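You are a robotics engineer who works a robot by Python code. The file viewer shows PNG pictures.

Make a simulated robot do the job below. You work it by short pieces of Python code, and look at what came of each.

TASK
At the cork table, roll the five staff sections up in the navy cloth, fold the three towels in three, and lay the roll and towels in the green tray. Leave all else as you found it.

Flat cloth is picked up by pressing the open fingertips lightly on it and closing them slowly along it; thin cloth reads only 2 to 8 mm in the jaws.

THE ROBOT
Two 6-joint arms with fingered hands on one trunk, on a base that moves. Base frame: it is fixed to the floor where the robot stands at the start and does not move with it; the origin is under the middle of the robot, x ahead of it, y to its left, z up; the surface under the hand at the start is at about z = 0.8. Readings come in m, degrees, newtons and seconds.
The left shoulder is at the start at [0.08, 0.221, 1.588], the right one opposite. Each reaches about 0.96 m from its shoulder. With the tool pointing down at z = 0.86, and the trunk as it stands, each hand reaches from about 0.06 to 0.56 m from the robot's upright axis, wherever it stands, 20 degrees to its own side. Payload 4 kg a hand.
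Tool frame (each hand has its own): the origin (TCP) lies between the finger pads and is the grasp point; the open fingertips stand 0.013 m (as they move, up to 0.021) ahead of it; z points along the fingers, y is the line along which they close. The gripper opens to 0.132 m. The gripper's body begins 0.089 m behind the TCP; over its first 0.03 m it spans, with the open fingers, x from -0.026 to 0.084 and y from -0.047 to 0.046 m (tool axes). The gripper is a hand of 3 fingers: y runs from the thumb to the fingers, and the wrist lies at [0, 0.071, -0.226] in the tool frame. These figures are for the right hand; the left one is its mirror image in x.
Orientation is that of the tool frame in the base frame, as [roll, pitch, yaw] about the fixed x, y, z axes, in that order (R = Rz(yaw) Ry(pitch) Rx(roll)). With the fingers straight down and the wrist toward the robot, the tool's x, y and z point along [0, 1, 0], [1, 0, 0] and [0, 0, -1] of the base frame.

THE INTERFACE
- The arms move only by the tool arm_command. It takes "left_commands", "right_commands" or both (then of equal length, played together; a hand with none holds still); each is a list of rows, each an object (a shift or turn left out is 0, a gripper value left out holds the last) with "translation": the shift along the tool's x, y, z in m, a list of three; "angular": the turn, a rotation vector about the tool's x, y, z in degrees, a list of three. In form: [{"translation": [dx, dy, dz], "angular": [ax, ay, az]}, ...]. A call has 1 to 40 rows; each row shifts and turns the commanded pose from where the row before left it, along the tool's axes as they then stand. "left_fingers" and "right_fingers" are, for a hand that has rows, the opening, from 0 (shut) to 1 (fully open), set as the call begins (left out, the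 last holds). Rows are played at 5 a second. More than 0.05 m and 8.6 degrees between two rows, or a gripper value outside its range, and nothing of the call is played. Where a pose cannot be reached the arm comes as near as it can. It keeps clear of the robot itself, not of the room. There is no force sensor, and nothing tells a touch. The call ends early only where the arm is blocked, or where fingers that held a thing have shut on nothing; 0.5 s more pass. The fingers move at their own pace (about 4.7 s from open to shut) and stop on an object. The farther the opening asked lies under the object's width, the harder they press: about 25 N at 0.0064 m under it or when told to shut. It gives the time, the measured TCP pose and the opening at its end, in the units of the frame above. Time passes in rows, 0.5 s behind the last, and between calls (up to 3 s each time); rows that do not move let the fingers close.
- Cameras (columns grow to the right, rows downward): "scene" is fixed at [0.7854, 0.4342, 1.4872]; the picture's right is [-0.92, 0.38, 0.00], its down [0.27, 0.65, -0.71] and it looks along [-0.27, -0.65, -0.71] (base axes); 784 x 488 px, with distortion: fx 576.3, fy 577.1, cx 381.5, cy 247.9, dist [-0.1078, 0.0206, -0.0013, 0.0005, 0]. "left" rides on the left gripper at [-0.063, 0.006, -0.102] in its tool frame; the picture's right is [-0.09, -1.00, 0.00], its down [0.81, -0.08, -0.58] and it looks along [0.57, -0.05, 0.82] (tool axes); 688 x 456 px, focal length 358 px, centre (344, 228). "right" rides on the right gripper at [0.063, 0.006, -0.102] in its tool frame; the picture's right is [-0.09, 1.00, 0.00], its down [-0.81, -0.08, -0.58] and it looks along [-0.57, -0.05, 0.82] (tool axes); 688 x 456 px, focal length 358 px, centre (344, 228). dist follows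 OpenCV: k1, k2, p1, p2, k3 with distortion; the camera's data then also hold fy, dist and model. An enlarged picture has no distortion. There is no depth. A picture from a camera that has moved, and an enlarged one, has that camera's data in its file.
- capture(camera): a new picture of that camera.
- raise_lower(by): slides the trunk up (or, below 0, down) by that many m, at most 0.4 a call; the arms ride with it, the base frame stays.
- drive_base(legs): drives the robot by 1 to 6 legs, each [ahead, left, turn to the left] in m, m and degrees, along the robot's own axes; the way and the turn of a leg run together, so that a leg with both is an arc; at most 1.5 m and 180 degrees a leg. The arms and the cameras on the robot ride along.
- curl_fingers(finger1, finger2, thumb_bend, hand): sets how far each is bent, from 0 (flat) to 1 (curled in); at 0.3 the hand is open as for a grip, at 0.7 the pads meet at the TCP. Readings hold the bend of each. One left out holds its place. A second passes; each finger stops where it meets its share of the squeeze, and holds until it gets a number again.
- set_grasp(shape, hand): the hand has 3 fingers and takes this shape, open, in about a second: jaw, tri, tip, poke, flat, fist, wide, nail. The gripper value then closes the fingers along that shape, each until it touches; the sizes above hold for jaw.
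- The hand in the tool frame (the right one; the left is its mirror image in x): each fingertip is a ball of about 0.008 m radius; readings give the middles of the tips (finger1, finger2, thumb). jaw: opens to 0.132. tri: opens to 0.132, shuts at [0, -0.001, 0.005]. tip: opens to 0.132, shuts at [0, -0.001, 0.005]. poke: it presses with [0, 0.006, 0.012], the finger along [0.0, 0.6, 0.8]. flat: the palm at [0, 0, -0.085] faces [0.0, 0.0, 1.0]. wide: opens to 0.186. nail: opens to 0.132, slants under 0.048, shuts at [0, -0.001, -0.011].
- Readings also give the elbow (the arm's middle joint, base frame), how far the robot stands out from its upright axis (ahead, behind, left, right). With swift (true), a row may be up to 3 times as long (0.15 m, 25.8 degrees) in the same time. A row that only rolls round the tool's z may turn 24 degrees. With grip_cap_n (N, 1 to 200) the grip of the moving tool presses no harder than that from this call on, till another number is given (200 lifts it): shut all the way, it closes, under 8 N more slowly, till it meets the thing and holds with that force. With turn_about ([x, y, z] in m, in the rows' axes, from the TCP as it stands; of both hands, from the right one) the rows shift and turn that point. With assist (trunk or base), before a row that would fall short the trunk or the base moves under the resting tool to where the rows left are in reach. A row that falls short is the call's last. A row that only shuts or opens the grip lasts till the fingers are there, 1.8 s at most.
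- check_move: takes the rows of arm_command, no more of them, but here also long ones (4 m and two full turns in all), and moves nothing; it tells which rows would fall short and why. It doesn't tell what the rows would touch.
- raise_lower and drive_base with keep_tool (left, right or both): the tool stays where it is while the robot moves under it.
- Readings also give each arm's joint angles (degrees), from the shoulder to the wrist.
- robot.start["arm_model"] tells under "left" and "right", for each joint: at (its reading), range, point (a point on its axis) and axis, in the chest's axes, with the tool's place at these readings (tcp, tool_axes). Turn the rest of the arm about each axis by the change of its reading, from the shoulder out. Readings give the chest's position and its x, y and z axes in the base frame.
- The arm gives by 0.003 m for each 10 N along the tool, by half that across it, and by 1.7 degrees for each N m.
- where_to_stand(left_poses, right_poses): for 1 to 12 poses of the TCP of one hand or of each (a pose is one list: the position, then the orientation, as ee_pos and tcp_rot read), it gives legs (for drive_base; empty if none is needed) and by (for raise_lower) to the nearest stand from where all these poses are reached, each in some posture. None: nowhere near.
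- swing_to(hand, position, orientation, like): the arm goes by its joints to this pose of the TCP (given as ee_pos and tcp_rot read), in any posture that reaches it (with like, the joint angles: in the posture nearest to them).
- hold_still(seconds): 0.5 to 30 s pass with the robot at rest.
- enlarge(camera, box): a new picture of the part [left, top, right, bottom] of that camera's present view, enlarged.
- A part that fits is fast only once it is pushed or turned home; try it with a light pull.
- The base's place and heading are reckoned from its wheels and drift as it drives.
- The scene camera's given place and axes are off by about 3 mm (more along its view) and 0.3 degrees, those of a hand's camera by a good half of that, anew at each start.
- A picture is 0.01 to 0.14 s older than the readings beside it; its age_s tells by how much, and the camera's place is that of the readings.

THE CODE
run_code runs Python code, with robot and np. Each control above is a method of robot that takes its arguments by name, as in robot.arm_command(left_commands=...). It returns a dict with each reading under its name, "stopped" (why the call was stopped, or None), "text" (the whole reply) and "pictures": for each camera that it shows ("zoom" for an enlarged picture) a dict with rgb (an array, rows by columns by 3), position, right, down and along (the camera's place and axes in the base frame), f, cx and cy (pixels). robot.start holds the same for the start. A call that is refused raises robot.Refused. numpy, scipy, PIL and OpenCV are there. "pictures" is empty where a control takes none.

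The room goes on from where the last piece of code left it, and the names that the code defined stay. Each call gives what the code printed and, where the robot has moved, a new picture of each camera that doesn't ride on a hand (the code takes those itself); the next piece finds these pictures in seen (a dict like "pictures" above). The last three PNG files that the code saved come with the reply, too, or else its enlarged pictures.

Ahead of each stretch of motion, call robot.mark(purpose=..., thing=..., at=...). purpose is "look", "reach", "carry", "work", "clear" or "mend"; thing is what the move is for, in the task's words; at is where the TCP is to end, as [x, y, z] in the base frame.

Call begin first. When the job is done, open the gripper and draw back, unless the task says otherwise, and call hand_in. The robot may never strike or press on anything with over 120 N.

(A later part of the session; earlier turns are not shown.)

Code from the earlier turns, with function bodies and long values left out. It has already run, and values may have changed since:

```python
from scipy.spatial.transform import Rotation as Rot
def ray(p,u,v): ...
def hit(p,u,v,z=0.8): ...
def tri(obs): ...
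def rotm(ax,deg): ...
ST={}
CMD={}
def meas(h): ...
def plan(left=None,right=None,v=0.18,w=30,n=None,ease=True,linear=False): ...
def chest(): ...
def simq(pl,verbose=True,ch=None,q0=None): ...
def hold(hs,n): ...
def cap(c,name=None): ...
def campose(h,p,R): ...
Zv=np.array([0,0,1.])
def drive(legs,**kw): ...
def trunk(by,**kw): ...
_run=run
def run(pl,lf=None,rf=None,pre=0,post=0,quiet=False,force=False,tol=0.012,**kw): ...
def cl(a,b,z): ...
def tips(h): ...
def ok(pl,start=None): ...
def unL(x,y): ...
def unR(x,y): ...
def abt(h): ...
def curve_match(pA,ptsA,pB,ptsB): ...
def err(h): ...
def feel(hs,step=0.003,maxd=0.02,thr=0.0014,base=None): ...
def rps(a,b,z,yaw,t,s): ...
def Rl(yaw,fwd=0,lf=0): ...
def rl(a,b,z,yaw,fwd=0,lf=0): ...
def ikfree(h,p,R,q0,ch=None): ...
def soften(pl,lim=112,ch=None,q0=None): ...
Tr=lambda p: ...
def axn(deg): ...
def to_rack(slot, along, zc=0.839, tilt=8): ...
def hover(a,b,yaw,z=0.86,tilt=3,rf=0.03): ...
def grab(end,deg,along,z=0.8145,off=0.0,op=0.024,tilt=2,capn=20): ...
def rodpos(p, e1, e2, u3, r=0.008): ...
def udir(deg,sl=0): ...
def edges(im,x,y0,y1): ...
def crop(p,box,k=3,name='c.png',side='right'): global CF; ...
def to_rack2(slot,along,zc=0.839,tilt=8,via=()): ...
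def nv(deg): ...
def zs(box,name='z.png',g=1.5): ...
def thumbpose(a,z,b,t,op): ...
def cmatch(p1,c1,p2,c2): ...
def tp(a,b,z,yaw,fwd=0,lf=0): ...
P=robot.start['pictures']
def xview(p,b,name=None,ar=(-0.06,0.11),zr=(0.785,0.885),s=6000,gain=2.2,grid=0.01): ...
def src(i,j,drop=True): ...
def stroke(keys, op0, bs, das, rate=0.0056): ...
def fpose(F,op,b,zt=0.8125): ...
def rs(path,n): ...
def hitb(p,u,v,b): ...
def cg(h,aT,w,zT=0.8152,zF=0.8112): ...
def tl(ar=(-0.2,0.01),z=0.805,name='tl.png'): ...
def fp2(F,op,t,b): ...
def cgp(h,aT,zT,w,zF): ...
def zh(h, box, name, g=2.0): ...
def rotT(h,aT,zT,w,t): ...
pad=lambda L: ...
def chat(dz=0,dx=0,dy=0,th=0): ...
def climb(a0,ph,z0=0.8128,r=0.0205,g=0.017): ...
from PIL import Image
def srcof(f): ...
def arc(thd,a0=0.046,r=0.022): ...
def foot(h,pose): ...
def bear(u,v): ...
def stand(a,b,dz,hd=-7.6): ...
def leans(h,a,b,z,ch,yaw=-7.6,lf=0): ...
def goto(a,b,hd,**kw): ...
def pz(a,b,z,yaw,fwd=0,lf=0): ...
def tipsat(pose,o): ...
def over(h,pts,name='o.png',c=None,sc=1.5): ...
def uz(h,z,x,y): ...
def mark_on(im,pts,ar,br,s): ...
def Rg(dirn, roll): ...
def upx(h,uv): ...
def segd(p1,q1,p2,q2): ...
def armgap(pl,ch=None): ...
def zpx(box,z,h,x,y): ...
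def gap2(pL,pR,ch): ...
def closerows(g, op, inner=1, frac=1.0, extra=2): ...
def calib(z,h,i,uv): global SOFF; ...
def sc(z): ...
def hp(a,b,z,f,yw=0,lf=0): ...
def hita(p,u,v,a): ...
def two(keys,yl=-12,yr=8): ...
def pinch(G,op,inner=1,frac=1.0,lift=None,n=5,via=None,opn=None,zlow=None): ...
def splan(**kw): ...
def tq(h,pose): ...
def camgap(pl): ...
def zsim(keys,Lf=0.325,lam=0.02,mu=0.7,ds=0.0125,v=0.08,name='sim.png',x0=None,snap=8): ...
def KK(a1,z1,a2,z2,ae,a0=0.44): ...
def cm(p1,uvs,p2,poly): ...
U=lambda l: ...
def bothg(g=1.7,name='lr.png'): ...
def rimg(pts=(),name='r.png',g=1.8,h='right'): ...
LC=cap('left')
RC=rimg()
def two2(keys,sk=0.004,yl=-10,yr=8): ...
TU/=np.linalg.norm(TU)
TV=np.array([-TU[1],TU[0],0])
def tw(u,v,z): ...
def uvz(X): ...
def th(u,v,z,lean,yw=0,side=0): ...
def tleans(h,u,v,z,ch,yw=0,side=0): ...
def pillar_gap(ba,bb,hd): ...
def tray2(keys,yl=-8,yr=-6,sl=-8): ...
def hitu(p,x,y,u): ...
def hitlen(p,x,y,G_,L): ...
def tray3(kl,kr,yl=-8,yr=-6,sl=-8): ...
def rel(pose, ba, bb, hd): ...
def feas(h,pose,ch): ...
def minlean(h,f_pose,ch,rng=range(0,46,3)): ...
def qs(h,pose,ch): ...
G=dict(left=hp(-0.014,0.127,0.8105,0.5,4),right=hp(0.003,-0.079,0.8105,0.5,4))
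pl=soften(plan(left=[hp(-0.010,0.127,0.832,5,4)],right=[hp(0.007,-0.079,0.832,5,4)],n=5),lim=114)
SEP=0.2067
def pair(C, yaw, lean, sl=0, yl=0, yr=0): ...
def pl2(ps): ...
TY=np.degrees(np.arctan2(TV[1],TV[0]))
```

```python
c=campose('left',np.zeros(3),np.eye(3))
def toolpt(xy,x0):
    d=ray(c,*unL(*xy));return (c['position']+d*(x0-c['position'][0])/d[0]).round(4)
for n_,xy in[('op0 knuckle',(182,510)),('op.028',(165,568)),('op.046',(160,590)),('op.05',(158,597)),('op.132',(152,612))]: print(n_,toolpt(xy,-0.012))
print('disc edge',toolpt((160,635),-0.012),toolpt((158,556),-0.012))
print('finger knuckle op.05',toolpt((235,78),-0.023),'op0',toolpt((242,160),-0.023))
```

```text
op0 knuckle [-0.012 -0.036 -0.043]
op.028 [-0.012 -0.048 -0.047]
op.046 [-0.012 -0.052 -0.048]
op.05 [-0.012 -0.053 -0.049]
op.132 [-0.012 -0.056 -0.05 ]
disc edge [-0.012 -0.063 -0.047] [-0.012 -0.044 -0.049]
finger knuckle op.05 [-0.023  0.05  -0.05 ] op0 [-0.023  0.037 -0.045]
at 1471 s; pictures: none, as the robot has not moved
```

```python
pl=plan(**pl2([pair(cl(0.03,0.024,0.87),-2.9,20),pair(cl(0.11,0.024,0.93),-2.9,26)]),v=0.09,w=14)
simq(pl);s=ok(pl);print(s,armgap(pl),np.ptp([np.linalg.norm(a[0]-b[0]) for a,b in zip(pl['left'],pl['right'])]))
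if s=='OK':
    run(pl,quiet=True)
    for h in G: print(h,ST[h+'_width'],err(h).round(4))
    bothg(1.7,'lr0.png')
    goto(-0.305,-0.105,58)
    for h in G: print(h,ST[h+'_width'])
    bothg(1.5)
```

```text
left n 14 maxerr 0.0002@12 qmin [  -8.   16.    0.   68.    3. -114.   13.] qmax [  -8.   25.    0.   77.    7. -112.   14.] maxstep 2.0 end elbow/wrist [[0.25, 0.36, 1.16], [0.58, 0.27, 1.17]]
right n 14 maxerr 0.0002@12 qmin [ -18.   22.    0.   48.    3. -112.   13.] qmax [ -16.   31.    0.   68.    9. -108.   16.] maxstep 4.0 end elbow/wrist [[0.23, 0.01, 1.18], [0.57, 0.07, 1.17]]
OK 0.207 2.9336612777930426e-07
left 0.0251 [ 0.001 -0.     0.   ]
right 0.0146 [ 0. -0. -0.]
leg [ 0.176 -0.205 65.   ]
t 1494.8 stopped None base [0.1884, 0.0943, 58.1] chest z 1.4805
  left [0.402 0.727 0.934] [154.1, -0.1, 152.2] w 0.0247 q [-7.8, 24.7, 0.0, 73.9, 3.0, -112.3, 12.8] err [0. 0. 0.]
  right [0.585 0.63  0.934] [154.1, 0.0, 152.0] w 0.0131 q [-16.7, 30.8, 0.0, 64.2, 3.2, -108.6, 13.4] err [0. 0. 0.]
took 20.6 [-0.3   -0.105  0.   ]
left 0.0247
right 0.0131
at 1495 s; pictures: scene, lr0.png, lr.png
```

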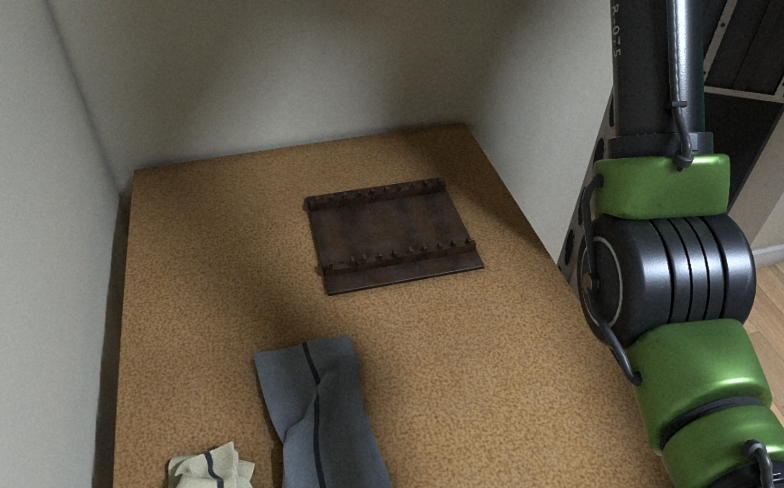

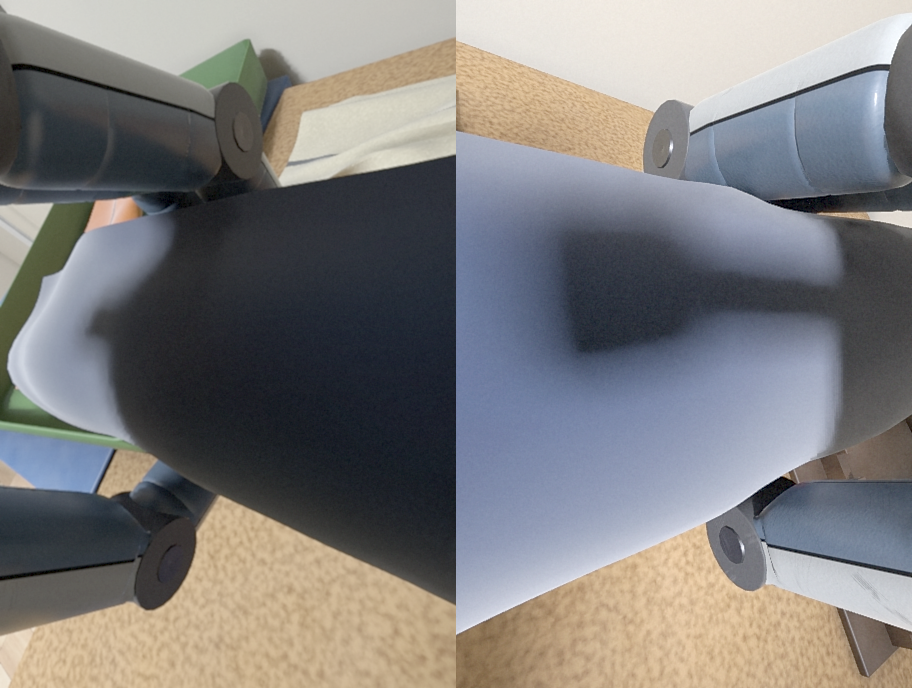

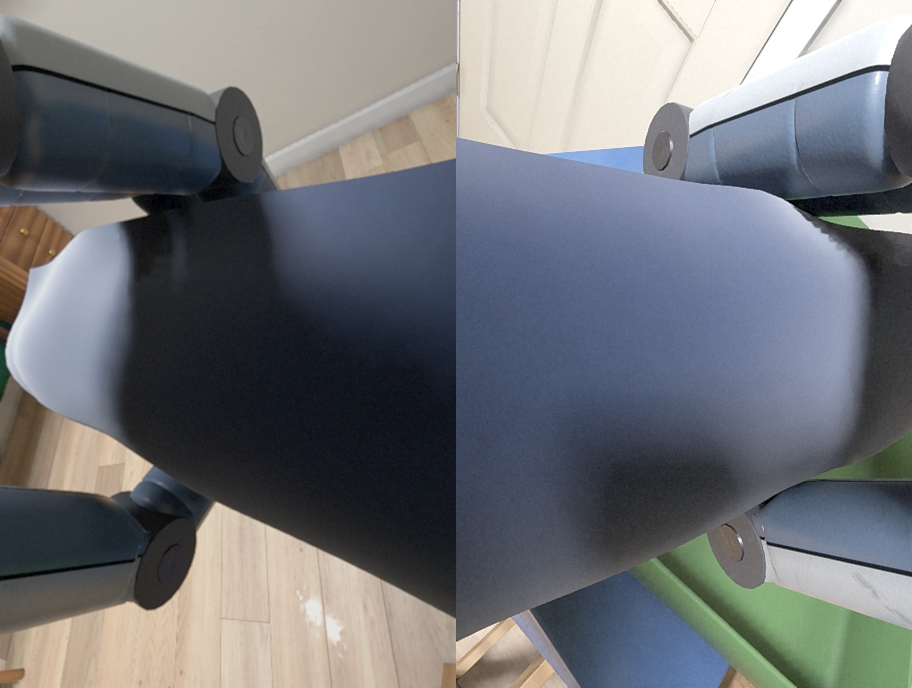

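```python
print('near rim',[uvz(hit(RC,*unR(*xy),0.854)).round(3).tolist() for xy in[(650,562),(700,612),(775,680)]])
Cn=(tips('left').mean(0)+tips('right').mean(0))/2;print(uvz(Cn).round(3))
ps=[pair(tw(0.07,0.21,0.975),78,24,-2,-1,-1),pair(tw(0.228,0.09,1.048),TY,15,-6,-3,-3)]
pl=plan(**pl2(ps),v=0.1,w=16)
r=simq(pl);print(ok(pl),armgap(pl),camgap(pl).min(),np.ptp([np.linalg.norm(a[0]-b[0]) for a,b in zip(pl['left'],pl['right'])]))
for h in r: print(h,r[h][0][::3,[3,5]].round().tolist())
```

```text
near rim [[-0.013, 0.184, 0.854], [-0.014, 0.151, 0.854], [-0.012, 0.102, 0.854]]
[-0.066  0.311  0.933]
left n 25 maxerr 0.0001@0 qmin [ -40.   25.    0.   42.    3. -113.   14.] qmax [ -8.  54.   0.  73.  26. -98.  74.] maxstep 3.0 end elbow/wrist [[0.35, 0.38, 1.29], [0.68, 0.49, 1.29]]
right n 25 maxerr 0.0064@15 qmin [ -16.   31.    0.   43.  -20. -115.  -53.] qmax [  16.   53.    0.   66.    3. -108.   12.] maxstep 3.0 end elbow/wrist [[0.65, 0.27, 1.29], [0.91, 0.5, 1.29]]
right hand would fall short: row 14, 16 (row 14: joint 5 at its end (1 is at the shoulder); short by 0.016 m and 1.0 degrees; another posture of the arm reaches the last pose; with assist the robot looks for a place from which the rows are in reach) 0.141 0.081 0.001140299320733451
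left [[73.0, -112.0], [73.0, -113.0], [73.0, -113.0], [71.0, -112.0], [68.0, -111.0], [63.0, -109.0], [57.0, -106.0], [49.0, -102.0], [42.0, -98.0]]
right [[63.0, -108.0], [65.0, -111.0], [66.0, -113.0], [65.0, -114.0], [63.0, -115.0], [59.0, -115.0], [54.0, -115.0], [48.0, -114.0], [43.0, -112.0]]
at 1495 s; pictures: scene
```

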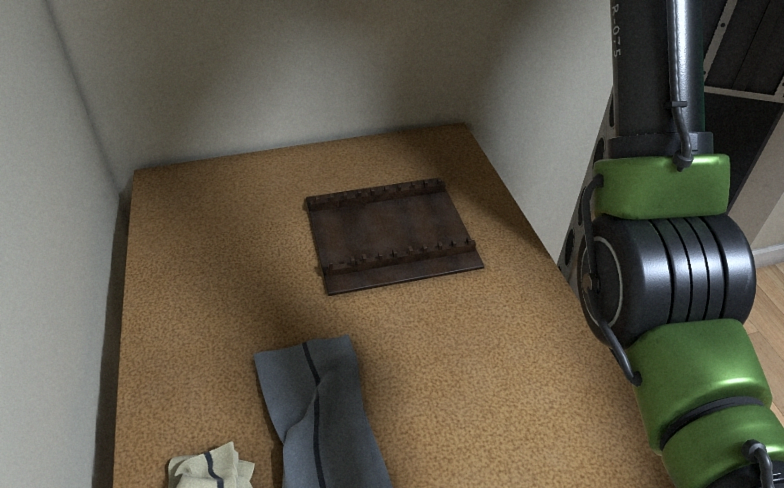

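```python
bothg(1.5,'lr.png')
S=cap('scene');Image.fromarray(S['rgb']).save('s.png')
for l1,l2,z1,z2 in[(28,22,0.965,1.0),(26,20,0.96,1.02),(26,18,0.955,1.03),(28,20,0.97,1.04)]:
    pl=plan(**pl2([pair(tw(0.07,0.21,z1),78,l1,-2,-1,-1), pair(tw(0.22,0.095,z2),TY,l2,-6,-3,-3)]),v=0.1,w=16)
    print(l1,l2,z1,z2,ok(pl),armgap(pl))
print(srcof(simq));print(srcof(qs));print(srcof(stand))
```

```text
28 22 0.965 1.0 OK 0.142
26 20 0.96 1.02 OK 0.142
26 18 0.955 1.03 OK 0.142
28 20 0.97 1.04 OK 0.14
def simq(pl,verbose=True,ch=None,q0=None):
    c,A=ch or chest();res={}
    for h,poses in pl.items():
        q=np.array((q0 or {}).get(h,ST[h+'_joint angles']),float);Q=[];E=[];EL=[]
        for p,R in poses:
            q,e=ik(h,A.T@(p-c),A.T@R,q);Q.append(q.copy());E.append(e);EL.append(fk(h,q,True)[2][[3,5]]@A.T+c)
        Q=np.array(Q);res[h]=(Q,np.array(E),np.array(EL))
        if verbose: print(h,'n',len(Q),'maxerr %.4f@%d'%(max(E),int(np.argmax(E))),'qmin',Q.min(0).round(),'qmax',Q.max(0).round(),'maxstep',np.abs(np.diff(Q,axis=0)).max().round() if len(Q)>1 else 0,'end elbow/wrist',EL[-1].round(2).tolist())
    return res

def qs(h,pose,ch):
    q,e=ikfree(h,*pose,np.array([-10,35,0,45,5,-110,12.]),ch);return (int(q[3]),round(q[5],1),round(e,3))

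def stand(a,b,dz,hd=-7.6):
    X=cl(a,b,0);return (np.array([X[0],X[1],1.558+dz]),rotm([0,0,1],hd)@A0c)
at 1495 s; pictures: scene, lr.png, s.png
```

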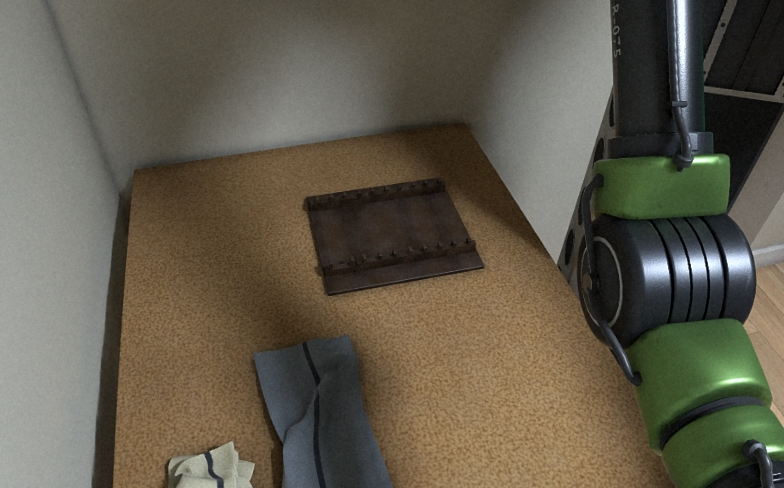

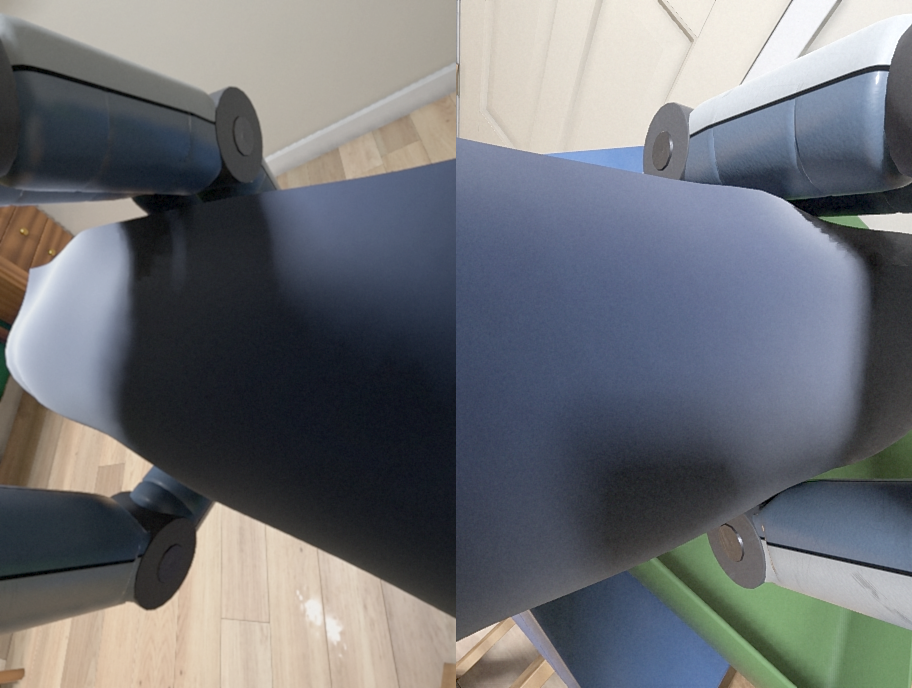

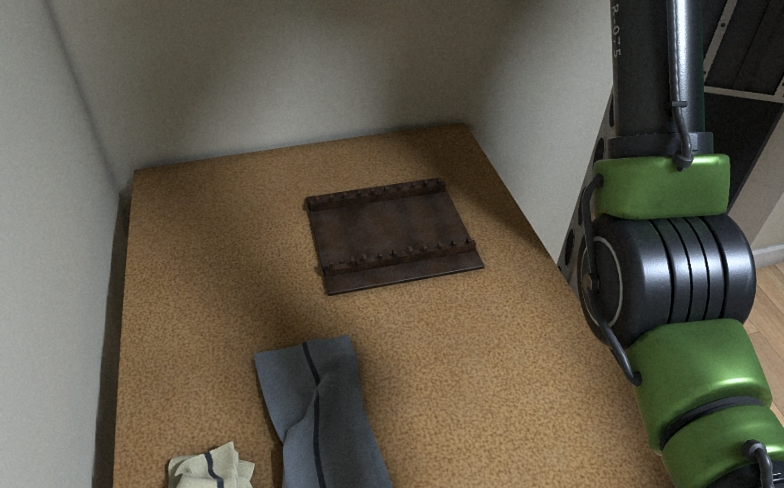

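```python
for l2,z2 in[(16,1.04),(17,1.04),(18,1.03)]:
    pl=plan(**pl2([pair(tw(0.07,0.21,0.96),78,26,-2,-1,-1), pair(tw(0.22,0.095,z2),TY,l2,-6,-3,-3)]),v=0.1,w=16)
    o=ok(pl);print(l2,z2,o,armgap(pl))
    if o=='OK': break
L2,Z2=l2,z2
robot.mark(purpose='carry',thing='the roll of staff sections, into the green tray',at=list(map(float,tw(0.22,0.095,0.825))))
run(pl)
trunk(0.90-Z2)
for h in('left','right'): print(h,uvz(meas(h)[0]),ST[h+'_width'])
bothg(1.5,'lr.png')
```

```text
16 1.04 OK 0.143
t 1501.0 stopped None base [0.1884, 0.0943, 58.1] chest z 1.4805
  left [0.693 0.48  1.045] [164.2, 6.0, 179.2] w 0.0238 q [-40.0, 49.7, 0.0, 49.1, 25.1, -100.3, 74.0] err [-0.1 -0.2 -0.2]
  right [0.9   0.495 1.044] [164.0, 0.0, -179.3] w 0.0127 q [14.8, 50.2, 0.0, 48.5, -19.2, -114.0, -52.9] err [-0.6  0.5 -0.5]
t 1503.5 stopped None base [0.1884, 0.0943, 58.1] chest z 1.341
  left [0.693 0.48  0.905] [164.2, 6.0, 179.2] w 0.0238 q [-40.0, 49.7, 0.0, 49.2, 25.1, -100.4, 74.0] err [0. 0. 0.]
  right [0.899 0.495 0.905] [164.0, 0.0, -179.3] w 0.0127 q [14.8, 50.3, 0.0, 48.3, -19.2, -113.9, -52.8] err [0. 0. 0.]
left [0.115 0.093 0.905] 0.0238
right [0.323 0.094 0.905] 0.0127
at 1504 s; pictures: scene, lr.png
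```

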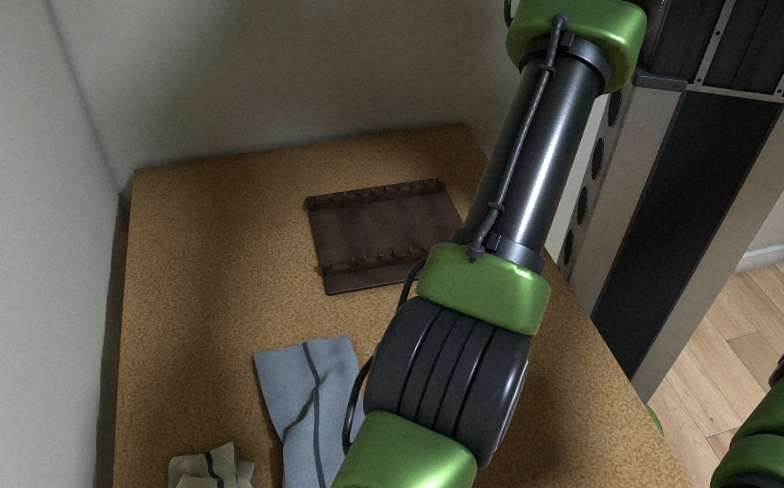

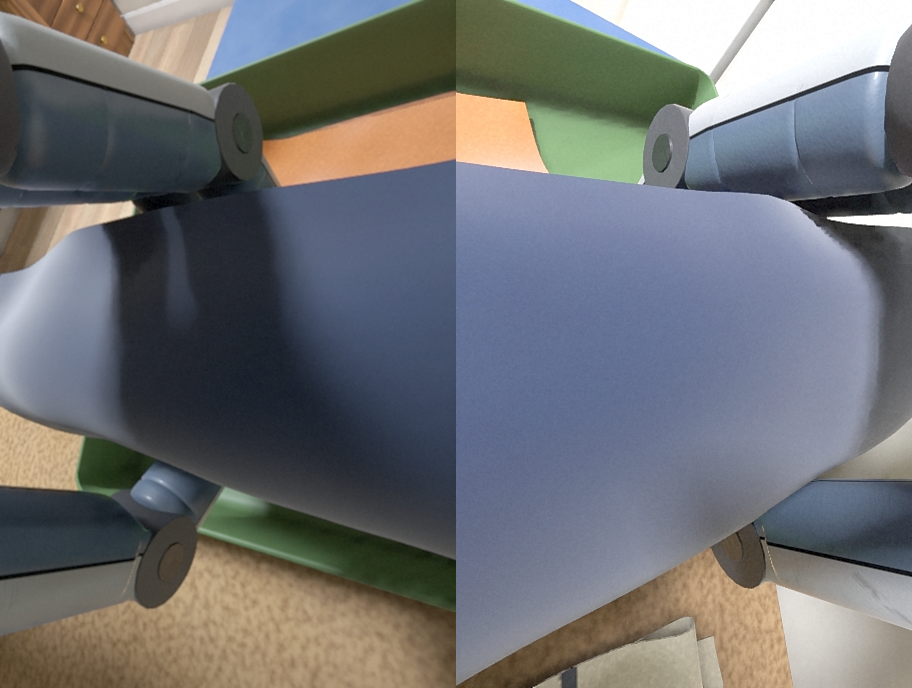

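```python
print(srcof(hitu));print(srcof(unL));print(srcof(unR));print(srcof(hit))
for p in[(77,475),(84,437),(200,535),(300,568),(452,610),(210,82),(300,45),(420,1)]:
    print('L',p,uvz(hit(LC,*unL(*p),0.854)).round(3))
for p in[(520,1),(600,32),(700,66),(716,92)]:
    print('R',p,uvz(hit(RC,*unR(*p),0.854)).round(3))
for p in[(525,101),(548,170),(460,92)]:
    print('R orange',p,uvz(hit(RC,*unR(*p),0.82)).round(3))
```

```text
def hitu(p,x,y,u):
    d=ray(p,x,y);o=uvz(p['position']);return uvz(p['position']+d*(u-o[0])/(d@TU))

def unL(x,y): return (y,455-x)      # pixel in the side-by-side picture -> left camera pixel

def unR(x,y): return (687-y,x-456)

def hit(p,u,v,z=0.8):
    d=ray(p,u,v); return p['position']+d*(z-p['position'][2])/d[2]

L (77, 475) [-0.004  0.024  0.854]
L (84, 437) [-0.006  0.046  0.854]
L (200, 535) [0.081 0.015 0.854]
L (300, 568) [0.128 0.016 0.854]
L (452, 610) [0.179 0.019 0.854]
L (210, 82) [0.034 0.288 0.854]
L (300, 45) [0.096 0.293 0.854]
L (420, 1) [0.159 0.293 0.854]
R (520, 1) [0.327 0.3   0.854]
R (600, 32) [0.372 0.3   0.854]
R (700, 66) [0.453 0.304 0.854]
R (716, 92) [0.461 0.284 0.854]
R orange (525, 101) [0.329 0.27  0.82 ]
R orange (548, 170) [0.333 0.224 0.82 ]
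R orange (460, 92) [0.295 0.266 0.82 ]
at 1504 s; pictures: none, as the robot has not moved
```

```python
TO=tw(-0.003,0.014,0);Rr=rotm([0,0,1],1.85);TU=Rr@TU;TV=Rr@TV;TY=TY+1.85
print(TO,TU,TV,TY)
for h in('left','right'): print(h,uvz(meas(h)[0]).round(3))
pl=plan(**pl2([pair(tw(0.227,0.09,0.885),TY,16,-4,-4,-4)]),v=0.05,w=8)
print(ok(pl),armgap(pl));simq(pl)
run(pl)
trunk(-0.05)
for h in('left','right'): print(h,uvz(meas(h)[0]).round(3),ST[h+'_width'],[uvz(t).round(3) for t in tipsat(meas(h),ST[h+'_width'])])
bothg(1.5,'lr.png')
```

```text
[0.58  0.393 0.   ] [0.995 0.1   0.   ] [-0.1    0.995  0.   ] 95.73912384036056
left [0.121 0.076 0.905]
right [0.328 0.069 0.905]
OK 0.142
left n 4 maxerr 0.0001@3 qmin [-40.  51.   0.  36.  24. -99.  72.] qmax [-39.  55.   0.  46.  25. -95.  73.] maxstep 4.0 end elbow/wrist [[0.35, 0.39, 1.16], [0.68, 0.5, 1.13]]
right n 4 maxerr 0.0001@3 qmin [  14.   52.    0.   34.  -19. -112.  -52.] qmax [  15.   56.    0.   44.  -18. -106.  -50.] maxstep 5.0 end elbow/wrist [[0.66, 0.28, 1.16], [0.9, 0.52, 1.13]]
t 1505.0 stopped None base [0.1884, 0.0943, 58.1] chest z 1.341
  left [0.694 0.494 0.89 ] [163.7, 3.7, -179.3] w 0.0238 q [-39.3, 53.6, 0.0, 39.2, 23.7, -96.3, 73.0] err [ 0.4  1.  -0.1]
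  right [0.9   0.514 0.889] [163.9, 0.1, -178.2] w 0.0127 q [13.6, 54.3, 0.0, 37.9, -18.3, -107.8, -50.5] err [ 0.1  0.3 -1. ]
t 1506.3 stopped None base [0.1884, 0.0943, 58.1] chest z 1.2915
  left [0.694 0.494 0.84 ] [163.7, 3.7, -179.3] w 0.0238 q [-39.4, 53.6, 0.0, 39.3, 23.7, -96.3, 73.0] err [0. 0. 0.]
  right [0.9   0.514 0.84 ] [163.9, -0.1, -178.2] w 0.0127 q [13.7, 54.5, 0.0, 37.6, -18.3, -107.8, -50.5] err [0. 0. 0.]
left [0.124 0.089 0.84 ] 0.0238 [array([0.113, 0.111, 0.84 ]), array([0.137, 0.108, 0.842]), array([0.123, 0.071, 0.831])]
right [0.33  0.089 0.84 ] 0.0127 [array([0.32 , 0.105, 0.839]), array([0.343, 0.103, 0.839]), array([0.33 , 0.076, 0.832])]
at 1506 s; pictures: scene, lr.png
```

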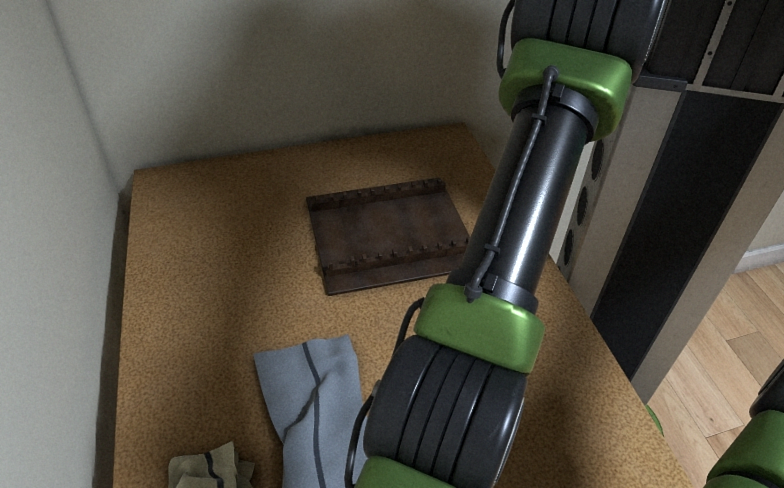

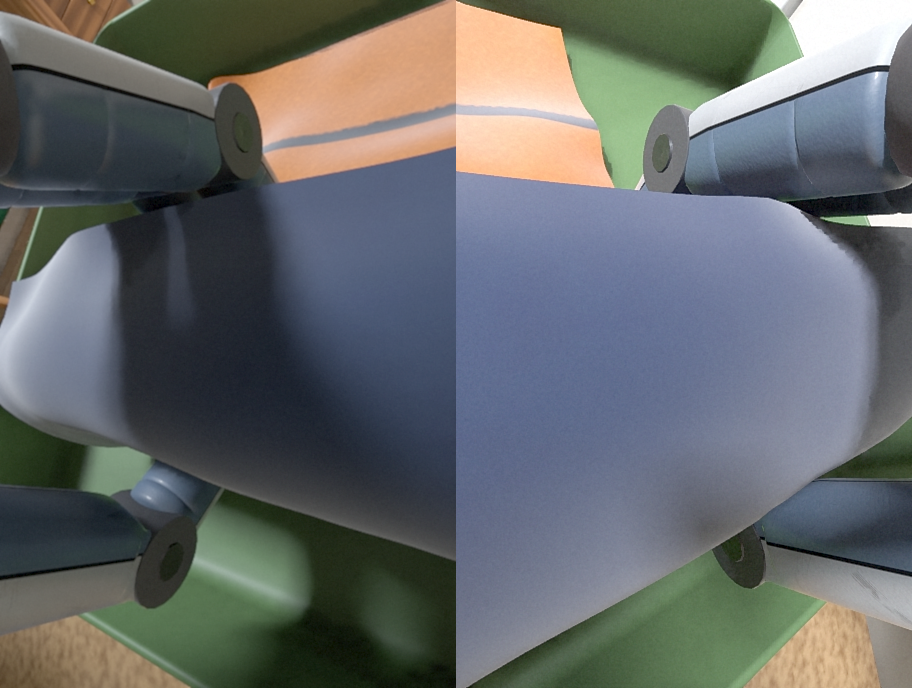

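```python
for p in[(80,612),(195,686),(40,207),(20,280),(100,35),(160,0)]:
    print('L rim',p,uvz(hit(LC,*unL(*p),0.854)).round(3))
for p in[(826,602),(720,686),(770,0),(800,50)]:
    print('R rim',p,uvz(hit(RC,*unR(*p),0.854)).round(3))
for z in(0.85,0.87,0.89):
  for p in[(0,360),(12,282),(70,235),(40,420)]:
    print('roll end',z,p,uvz(hit(LC,*unL(*p),z)).round(3))
print(ST['left_fingertips'],ST['left_bend'],ST['right_bend'])
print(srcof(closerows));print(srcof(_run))
```

```text
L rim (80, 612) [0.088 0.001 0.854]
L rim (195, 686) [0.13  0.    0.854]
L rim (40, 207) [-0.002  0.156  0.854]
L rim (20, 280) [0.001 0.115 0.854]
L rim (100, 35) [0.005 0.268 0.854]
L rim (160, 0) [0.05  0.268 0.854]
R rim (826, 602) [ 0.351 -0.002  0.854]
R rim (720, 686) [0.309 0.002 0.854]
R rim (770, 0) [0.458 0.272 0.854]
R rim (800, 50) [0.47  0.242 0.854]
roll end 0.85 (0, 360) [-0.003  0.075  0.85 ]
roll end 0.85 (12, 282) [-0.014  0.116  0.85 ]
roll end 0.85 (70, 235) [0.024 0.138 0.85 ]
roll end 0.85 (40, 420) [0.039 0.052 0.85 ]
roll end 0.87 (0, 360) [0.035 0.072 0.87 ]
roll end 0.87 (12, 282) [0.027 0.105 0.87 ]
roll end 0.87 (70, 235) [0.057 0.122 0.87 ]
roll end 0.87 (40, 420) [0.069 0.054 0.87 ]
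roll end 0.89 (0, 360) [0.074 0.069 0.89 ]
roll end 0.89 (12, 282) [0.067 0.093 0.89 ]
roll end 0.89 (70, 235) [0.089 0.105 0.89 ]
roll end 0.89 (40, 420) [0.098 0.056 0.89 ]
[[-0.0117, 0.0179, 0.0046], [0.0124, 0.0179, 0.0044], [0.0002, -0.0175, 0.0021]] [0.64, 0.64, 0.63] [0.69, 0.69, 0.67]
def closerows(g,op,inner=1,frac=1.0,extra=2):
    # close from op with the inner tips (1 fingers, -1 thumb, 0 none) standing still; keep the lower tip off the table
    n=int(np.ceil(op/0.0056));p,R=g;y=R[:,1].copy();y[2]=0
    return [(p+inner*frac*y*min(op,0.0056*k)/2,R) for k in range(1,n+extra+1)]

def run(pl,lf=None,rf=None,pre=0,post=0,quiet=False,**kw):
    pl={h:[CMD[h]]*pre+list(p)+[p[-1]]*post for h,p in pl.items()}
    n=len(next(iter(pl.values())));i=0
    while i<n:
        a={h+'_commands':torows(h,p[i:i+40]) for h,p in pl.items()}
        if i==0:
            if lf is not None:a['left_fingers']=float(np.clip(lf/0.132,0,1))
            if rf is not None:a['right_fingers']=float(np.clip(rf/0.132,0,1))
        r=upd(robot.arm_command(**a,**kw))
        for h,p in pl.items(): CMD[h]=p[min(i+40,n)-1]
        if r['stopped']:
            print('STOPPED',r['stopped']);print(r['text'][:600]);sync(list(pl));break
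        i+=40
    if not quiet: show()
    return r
at 1506 s; pictures: none, as the robot has not moved
```

```python
trunk(-0.012)
robot.mark(purpose='clear',thing='the roll of staff sections',at=list(map(float,tw(0.227,0.092,0.84))))
P0={h:CMD[h] for h in CMD}
pl={h:[(P0[h][0]+Zv*0.009*min(1,k/11)+TV*0.003*min(1,k/11),P0[h][1]) for k in range(1,14)] for h in P0}
for h in P0: print([uvz(t).round(3) for t in tipsat(pl[h][-1],0.08)])
run(pl,lf=0.08,rf=0.08)
bothg(1.5,'lr.png')
```

```text
t 1507.4 stopped None base [0.1884, 0.0943, 58.1] chest z 1.279
  left [0.695 0.494 0.828] [163.7, 3.7, -179.3] w 0.0238 q [-39.4, 53.9, 0.0, 38.7, 23.7, -96.1, 72.9] err [0. 0. 0.]
  right [0.9   0.514 0.828] [163.9, 0.0, -178.2] w 0.0127 q [13.7, 54.4, 0.0, 37.8, -18.3, -107.9, -50.6] err [0. 0. 0.]
[array([0.116, 0.141, 0.845]), array([0.14 , 0.139, 0.846]), array([0.121, 0.047, 0.82 ])]
[array([0.322, 0.14 , 0.845]), array([0.346, 0.138, 0.845]), array([0.327, 0.046, 0.819])]
t 1510.9 stopped None base [0.1884, 0.0944, 58.1] chest z 1.279
  left [0.694 0.497 0.836] [163.7, 3.7, -179.3] w 0.0813 q [-39.1, 53.9, 0.0, 40.2, 23.8, -97.5, 73.2] err [-0.3  0.4 -0.6]
  right [0.9   0.517 0.836] [163.9, 0.0, -178.2] w 0.0587 q [13.5, 55.1, 0.0, 38.0, -18.4, -108.7, -50.7] err [-0.1  0.7 -0.3]
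at 1511 s; pictures: scene, lr.png
```

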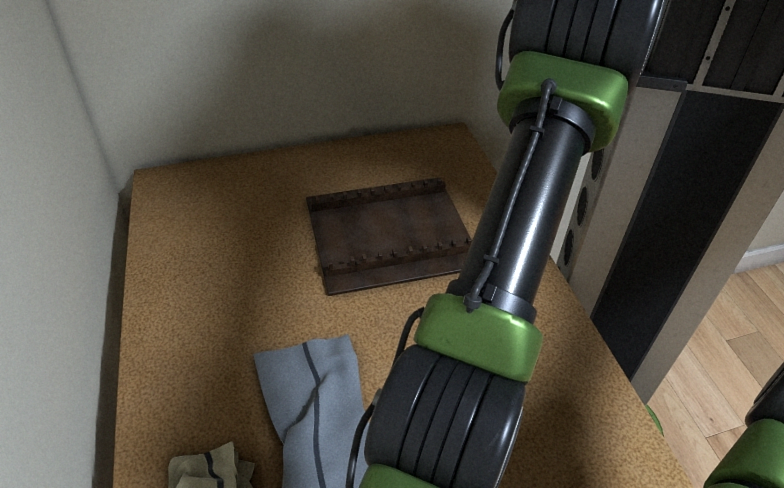

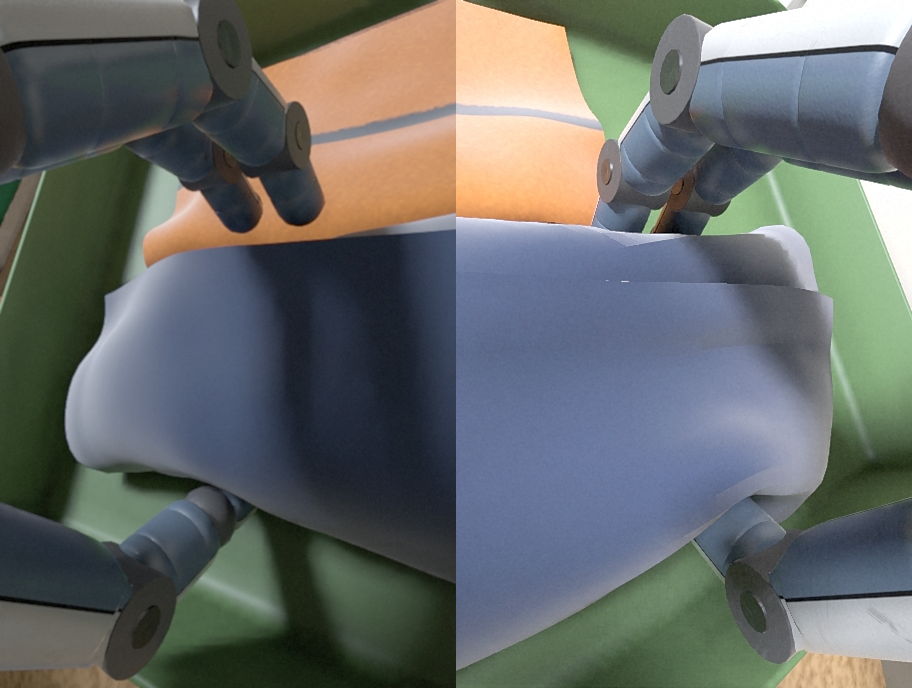

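```python
for h in('left','right'):
    p,R=meas(h);print(h,ST[h+'_bend'],ST[h+'_fingertips'],[uvz(p+R@np.array(t)).round(3) for t in ST[h+'_fingertips']])
bothg(1.5,'lr.png')
print(LC.keys());
r=robot.capture(camera='right');print(r['text'][:1500])
```

```text
left [0.45, 0.46, 0.45] [[-0.0118, 0.048, 0.005], [0.0119, 0.0477, 0.0052], [0.0002, -0.0486, 0.0036]] [array([0.139, 0.139, 0.846]), array([0.116, 0.141, 0.844]), array([0.121, 0.047, 0.819])]
right [0.53, 0.53, 0.52] [[0.0123, 0.0353, 0.0047], [-0.0112, 0.0368, 0.0049], [0.0, -0.039, 0.0041]] [array([0.321, 0.128, 0.841]), array([0.344, 0.128, 0.842]), array([0.328, 0.056, 0.821])]
dict_keys(['position', 'right', 'down', 'along', 'f', 'cx', 'cy', 'age_s', 'rgb'])
taken
at 1511 s; pictures: lr.png
```

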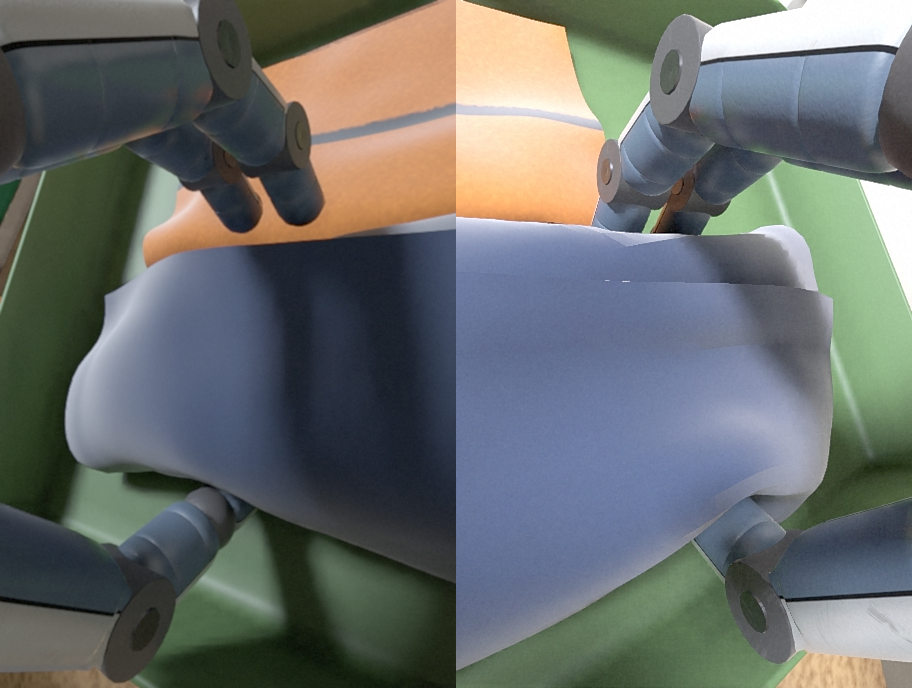

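```python
def onx(h,C,px,x):
    p,R=meas(h);d=ray(C,*px);o=C['position'];ol=R.T@(o-p);dl=R.T@d;t=(x-ol[0])/dl[0];X=ol+t*dl
    return X.round(3),uvz(p+R@X).round(3)
print('L thumb knuckle',onx('left',LC,unL(145,627),-0.011))
print('R thumb knuckle',onx('right',RC,unR(750,610),0.011))
print('L finger knuckle',onx('left',LC,unL(228,45),-0.023))
print('R finger knuckle',onx('right',RC,unR(673,72),0.023))
for p in[(0,520),(140,660),(170,686)]: print('L rim',p,uvz(hit(LC,*unL(*p),0.854)).round(3))
for p in[(806,652),(770,686)]: print('R rim',p,uvz(hit(RC,*unR(*p),0.854)).round(3))
for p in[(40,172),(0,300)]: print('L rim',p,uvz(hit(LC,*unL(*p),0.854)).round(3))
for p in[(525,101),(565,27),(460,0)]: print('R orange',p,uvz(hit(RC,*unR(*p),0.82)).round(3))
```

```text
L thumb knuckle (array([-0.011, -0.058, -0.051]), array([0.127, 0.022, 0.87 ]))
R thumb knuckle (array([ 0.011, -0.059, -0.046]), array([0.315, 0.024, 0.864]))
L finger knuckle (array([-0.023,  0.054, -0.052]), array([0.146, 0.128, 0.903]))
R finger knuckle (array([ 0.023,  0.051, -0.048]), array([0.31 , 0.129, 0.897]))
L rim (0, 520) [0.044 0.02  0.854]
L rim (140, 660) [0.116 0.005 0.854]
L rim (170, 686) [0.126 0.004 0.854]
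R rim (806, 652) [ 0.335 -0.001  0.854]
R rim (770, 686) [ 0.321 -0.     0.854]
L rim (40, 172) [-0.004  0.178  0.854]
L rim (0, 300) [-0.003  0.106  0.854]
R orange (525, 101) [0.312 0.196 0.82 ]
R orange (565, 27) [0.339 0.242 0.82 ]
R orange (460, 0) [0.298 0.236 0.82 ]
at 1511 s; pictures: none, as the robot has not moved
```

```python
robot.mark(purpose='clear',thing='the roll of staff sections',at=list(map(float,tw(0.227,0.092,0.97))))
P0={h:CMD[h] for h in CMD}
zz=[0.002,0.005,0.008,0.011,0.015,0.019,0.023,0.026]
pl={h:[(P0[h][0]+Zv*z,P0[h][1]) for z in zz] for h in P0}
print(ok(pl))
run(pl,lf=0.112,rf=0.112)
print(ST['left_bend'],ST['right_bend'])
bothg(1.5,'lr0.png')
trunk(0.12)
bothg(1.5,'lr.png')
```

```text
OK
t 1513.3 stopped None base [0.1884, 0.0943, 58.1] chest z 1.279
  left [0.693 0.497 0.862] [163.7, 3.8, -179.3] w 0.1127 q [-39.1, 53.5, 0.0, 45.2, 24.1, -101.7, 75.2] err [-1.1 -0.4 -0.7]
  right [0.9   0.517 0.862] [163.9, 0.0, -178.1] w 0.1138 q [13.5, 54.9, 0.0, 42.7, -18.9, -113.0, -52.2] err [-0.   0.7 -0.5]
[0.36, 0.36, 0.36] [0.36, 0.36, 0.36]
t 1515.5 stopped None base [0.1884, 0.0943, 58.1] chest z 1.3985
  left [0.694 0.498 0.982] [163.7, 3.7, -179.3] w 0.1127 q [-39.1, 53.7, 0.0, 45.0, 24.1, -101.7, 75.1] err [0. 0. 0.]
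  right [0.901 0.518 0.982] [163.9, 0.0, -178.2] w 0.1138 q [13.5, 54.9, 0.0, 42.8, -18.9, -113.0, -52.2] err [0. 0. 0.]
at 1515 s; pictures: scene, lr0.png, lr.png
```

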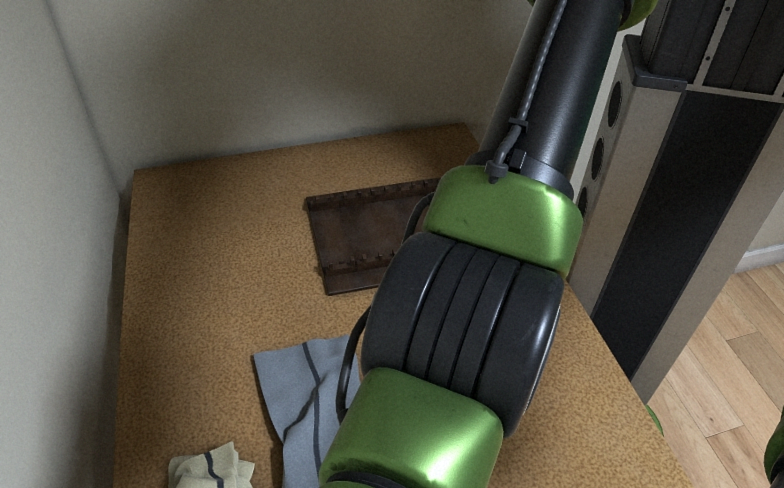

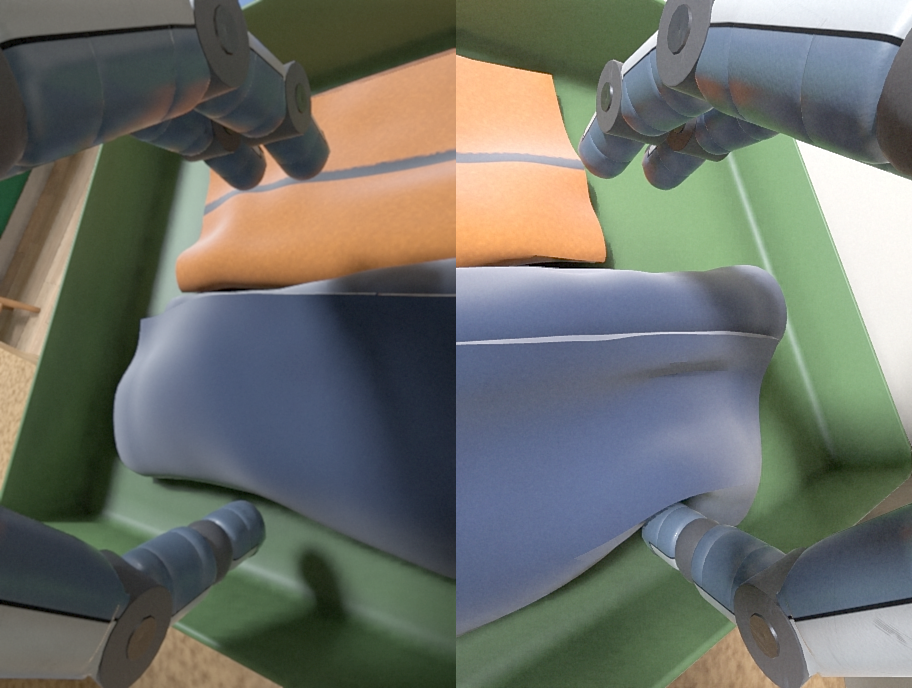

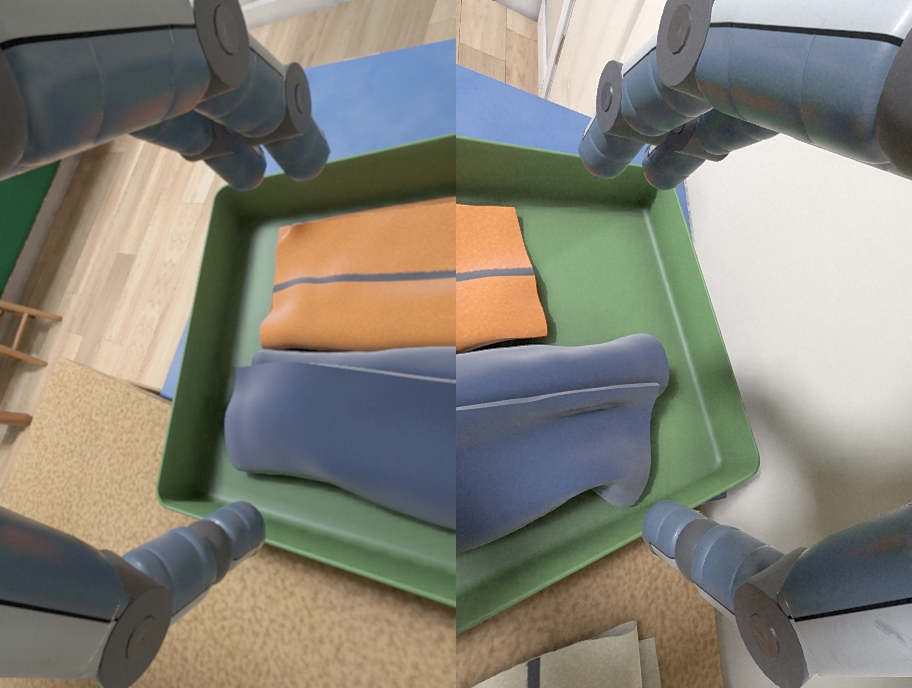

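```python
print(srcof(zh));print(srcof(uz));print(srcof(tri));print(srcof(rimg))
for p in[(252,352),(237,367),(225,430),(235,468),(310,482),(380,510),(452,526),(452,348),(452,384)]:
    print('L',p,uvz(hit(LC,*unL(*p),0.825)).round(3))
for p in[(460,352),(460,407),(600,347),(640,335),(667,365),(660,385),(650,440),(640,500),(595,490),(520,525),(460,550)]:
    print('R',p,uvz(hit(RC,*unR(*p),0.825)).round(3))
Image.fromarray(P['scene']['rgb']).save('p0.png')
```

```text
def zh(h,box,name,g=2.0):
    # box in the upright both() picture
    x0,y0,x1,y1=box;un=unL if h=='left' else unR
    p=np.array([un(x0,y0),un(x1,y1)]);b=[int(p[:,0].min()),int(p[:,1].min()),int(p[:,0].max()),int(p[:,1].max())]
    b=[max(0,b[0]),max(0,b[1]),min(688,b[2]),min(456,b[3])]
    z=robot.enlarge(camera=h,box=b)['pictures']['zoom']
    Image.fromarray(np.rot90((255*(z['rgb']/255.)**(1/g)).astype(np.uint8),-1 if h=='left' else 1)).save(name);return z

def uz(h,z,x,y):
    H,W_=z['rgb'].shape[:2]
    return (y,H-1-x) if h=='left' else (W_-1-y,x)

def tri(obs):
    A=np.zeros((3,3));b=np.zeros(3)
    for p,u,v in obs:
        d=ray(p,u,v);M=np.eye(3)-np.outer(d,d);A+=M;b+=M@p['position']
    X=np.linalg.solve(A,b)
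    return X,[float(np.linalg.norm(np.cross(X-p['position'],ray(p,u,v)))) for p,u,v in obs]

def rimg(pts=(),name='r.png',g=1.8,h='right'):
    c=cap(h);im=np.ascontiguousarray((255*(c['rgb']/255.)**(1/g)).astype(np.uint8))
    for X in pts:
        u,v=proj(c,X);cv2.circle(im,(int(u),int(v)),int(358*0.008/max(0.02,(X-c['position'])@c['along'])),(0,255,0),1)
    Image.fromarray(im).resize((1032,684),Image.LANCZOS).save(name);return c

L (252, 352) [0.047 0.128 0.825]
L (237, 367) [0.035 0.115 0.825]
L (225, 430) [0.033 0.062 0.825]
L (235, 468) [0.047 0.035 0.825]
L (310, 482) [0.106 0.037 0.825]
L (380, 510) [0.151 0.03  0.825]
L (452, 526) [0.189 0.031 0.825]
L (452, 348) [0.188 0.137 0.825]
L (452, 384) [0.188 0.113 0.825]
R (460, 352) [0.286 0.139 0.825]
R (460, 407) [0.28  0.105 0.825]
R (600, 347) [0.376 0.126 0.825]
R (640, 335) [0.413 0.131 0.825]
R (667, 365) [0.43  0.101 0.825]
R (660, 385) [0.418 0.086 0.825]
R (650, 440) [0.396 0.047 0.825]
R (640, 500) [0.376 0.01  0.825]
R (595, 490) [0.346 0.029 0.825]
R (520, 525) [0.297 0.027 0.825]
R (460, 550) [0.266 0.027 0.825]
at 1515 s; pictures: p0.png
```

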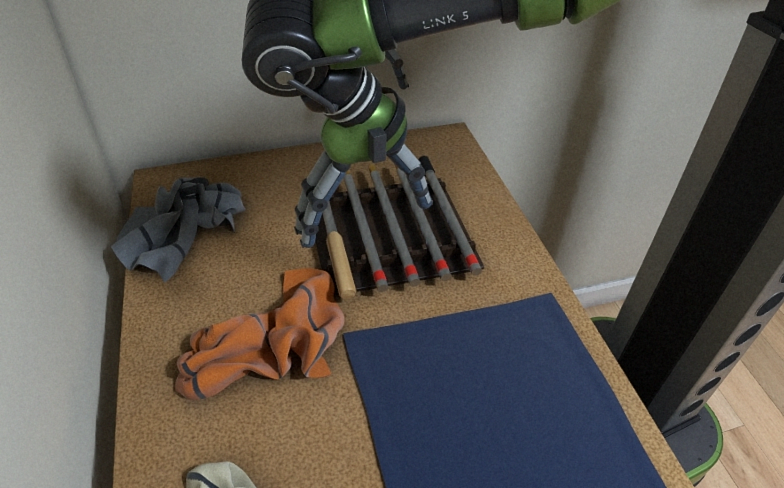

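```python
for ba in(-0.36,-0.38,-0.40):
  for chz in(1.46,1.48,1.50):
    ch=stand(ba,-0.086,chz-1.558)
    print(ba,chz,[qs(h,hp(0.182,b,0.8105,4,0),ch) for h,b in(('left',0.079),('right',-0.159))],[leans(h,0.17,b,0.96,ch) for h,b in(('left',0.079),('right',-0.159))])
print(ST['stands out'],ST['trunk travel left (down, up)'])
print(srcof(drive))
```

```text
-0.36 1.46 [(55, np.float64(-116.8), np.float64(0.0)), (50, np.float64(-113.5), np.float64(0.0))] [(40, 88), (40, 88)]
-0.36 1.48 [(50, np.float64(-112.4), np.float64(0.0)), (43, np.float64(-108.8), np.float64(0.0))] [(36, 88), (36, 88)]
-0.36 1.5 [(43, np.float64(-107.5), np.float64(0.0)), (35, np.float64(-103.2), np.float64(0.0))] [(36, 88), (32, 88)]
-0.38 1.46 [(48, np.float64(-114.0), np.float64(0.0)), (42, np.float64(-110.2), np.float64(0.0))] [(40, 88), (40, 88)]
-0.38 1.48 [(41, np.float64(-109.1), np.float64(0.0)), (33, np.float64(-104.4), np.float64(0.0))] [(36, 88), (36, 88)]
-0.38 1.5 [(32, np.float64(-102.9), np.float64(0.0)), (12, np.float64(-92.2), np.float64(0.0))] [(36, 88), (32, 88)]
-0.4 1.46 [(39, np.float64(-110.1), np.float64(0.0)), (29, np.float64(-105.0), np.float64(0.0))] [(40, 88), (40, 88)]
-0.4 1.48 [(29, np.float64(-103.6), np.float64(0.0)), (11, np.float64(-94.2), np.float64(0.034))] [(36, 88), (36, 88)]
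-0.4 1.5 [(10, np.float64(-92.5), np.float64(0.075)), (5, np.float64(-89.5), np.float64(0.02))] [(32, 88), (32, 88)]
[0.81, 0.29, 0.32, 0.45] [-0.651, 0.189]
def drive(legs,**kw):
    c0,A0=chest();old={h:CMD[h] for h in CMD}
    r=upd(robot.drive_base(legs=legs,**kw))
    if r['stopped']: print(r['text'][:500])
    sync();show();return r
at 1515 s; pictures: none, as the robot has not moved
```

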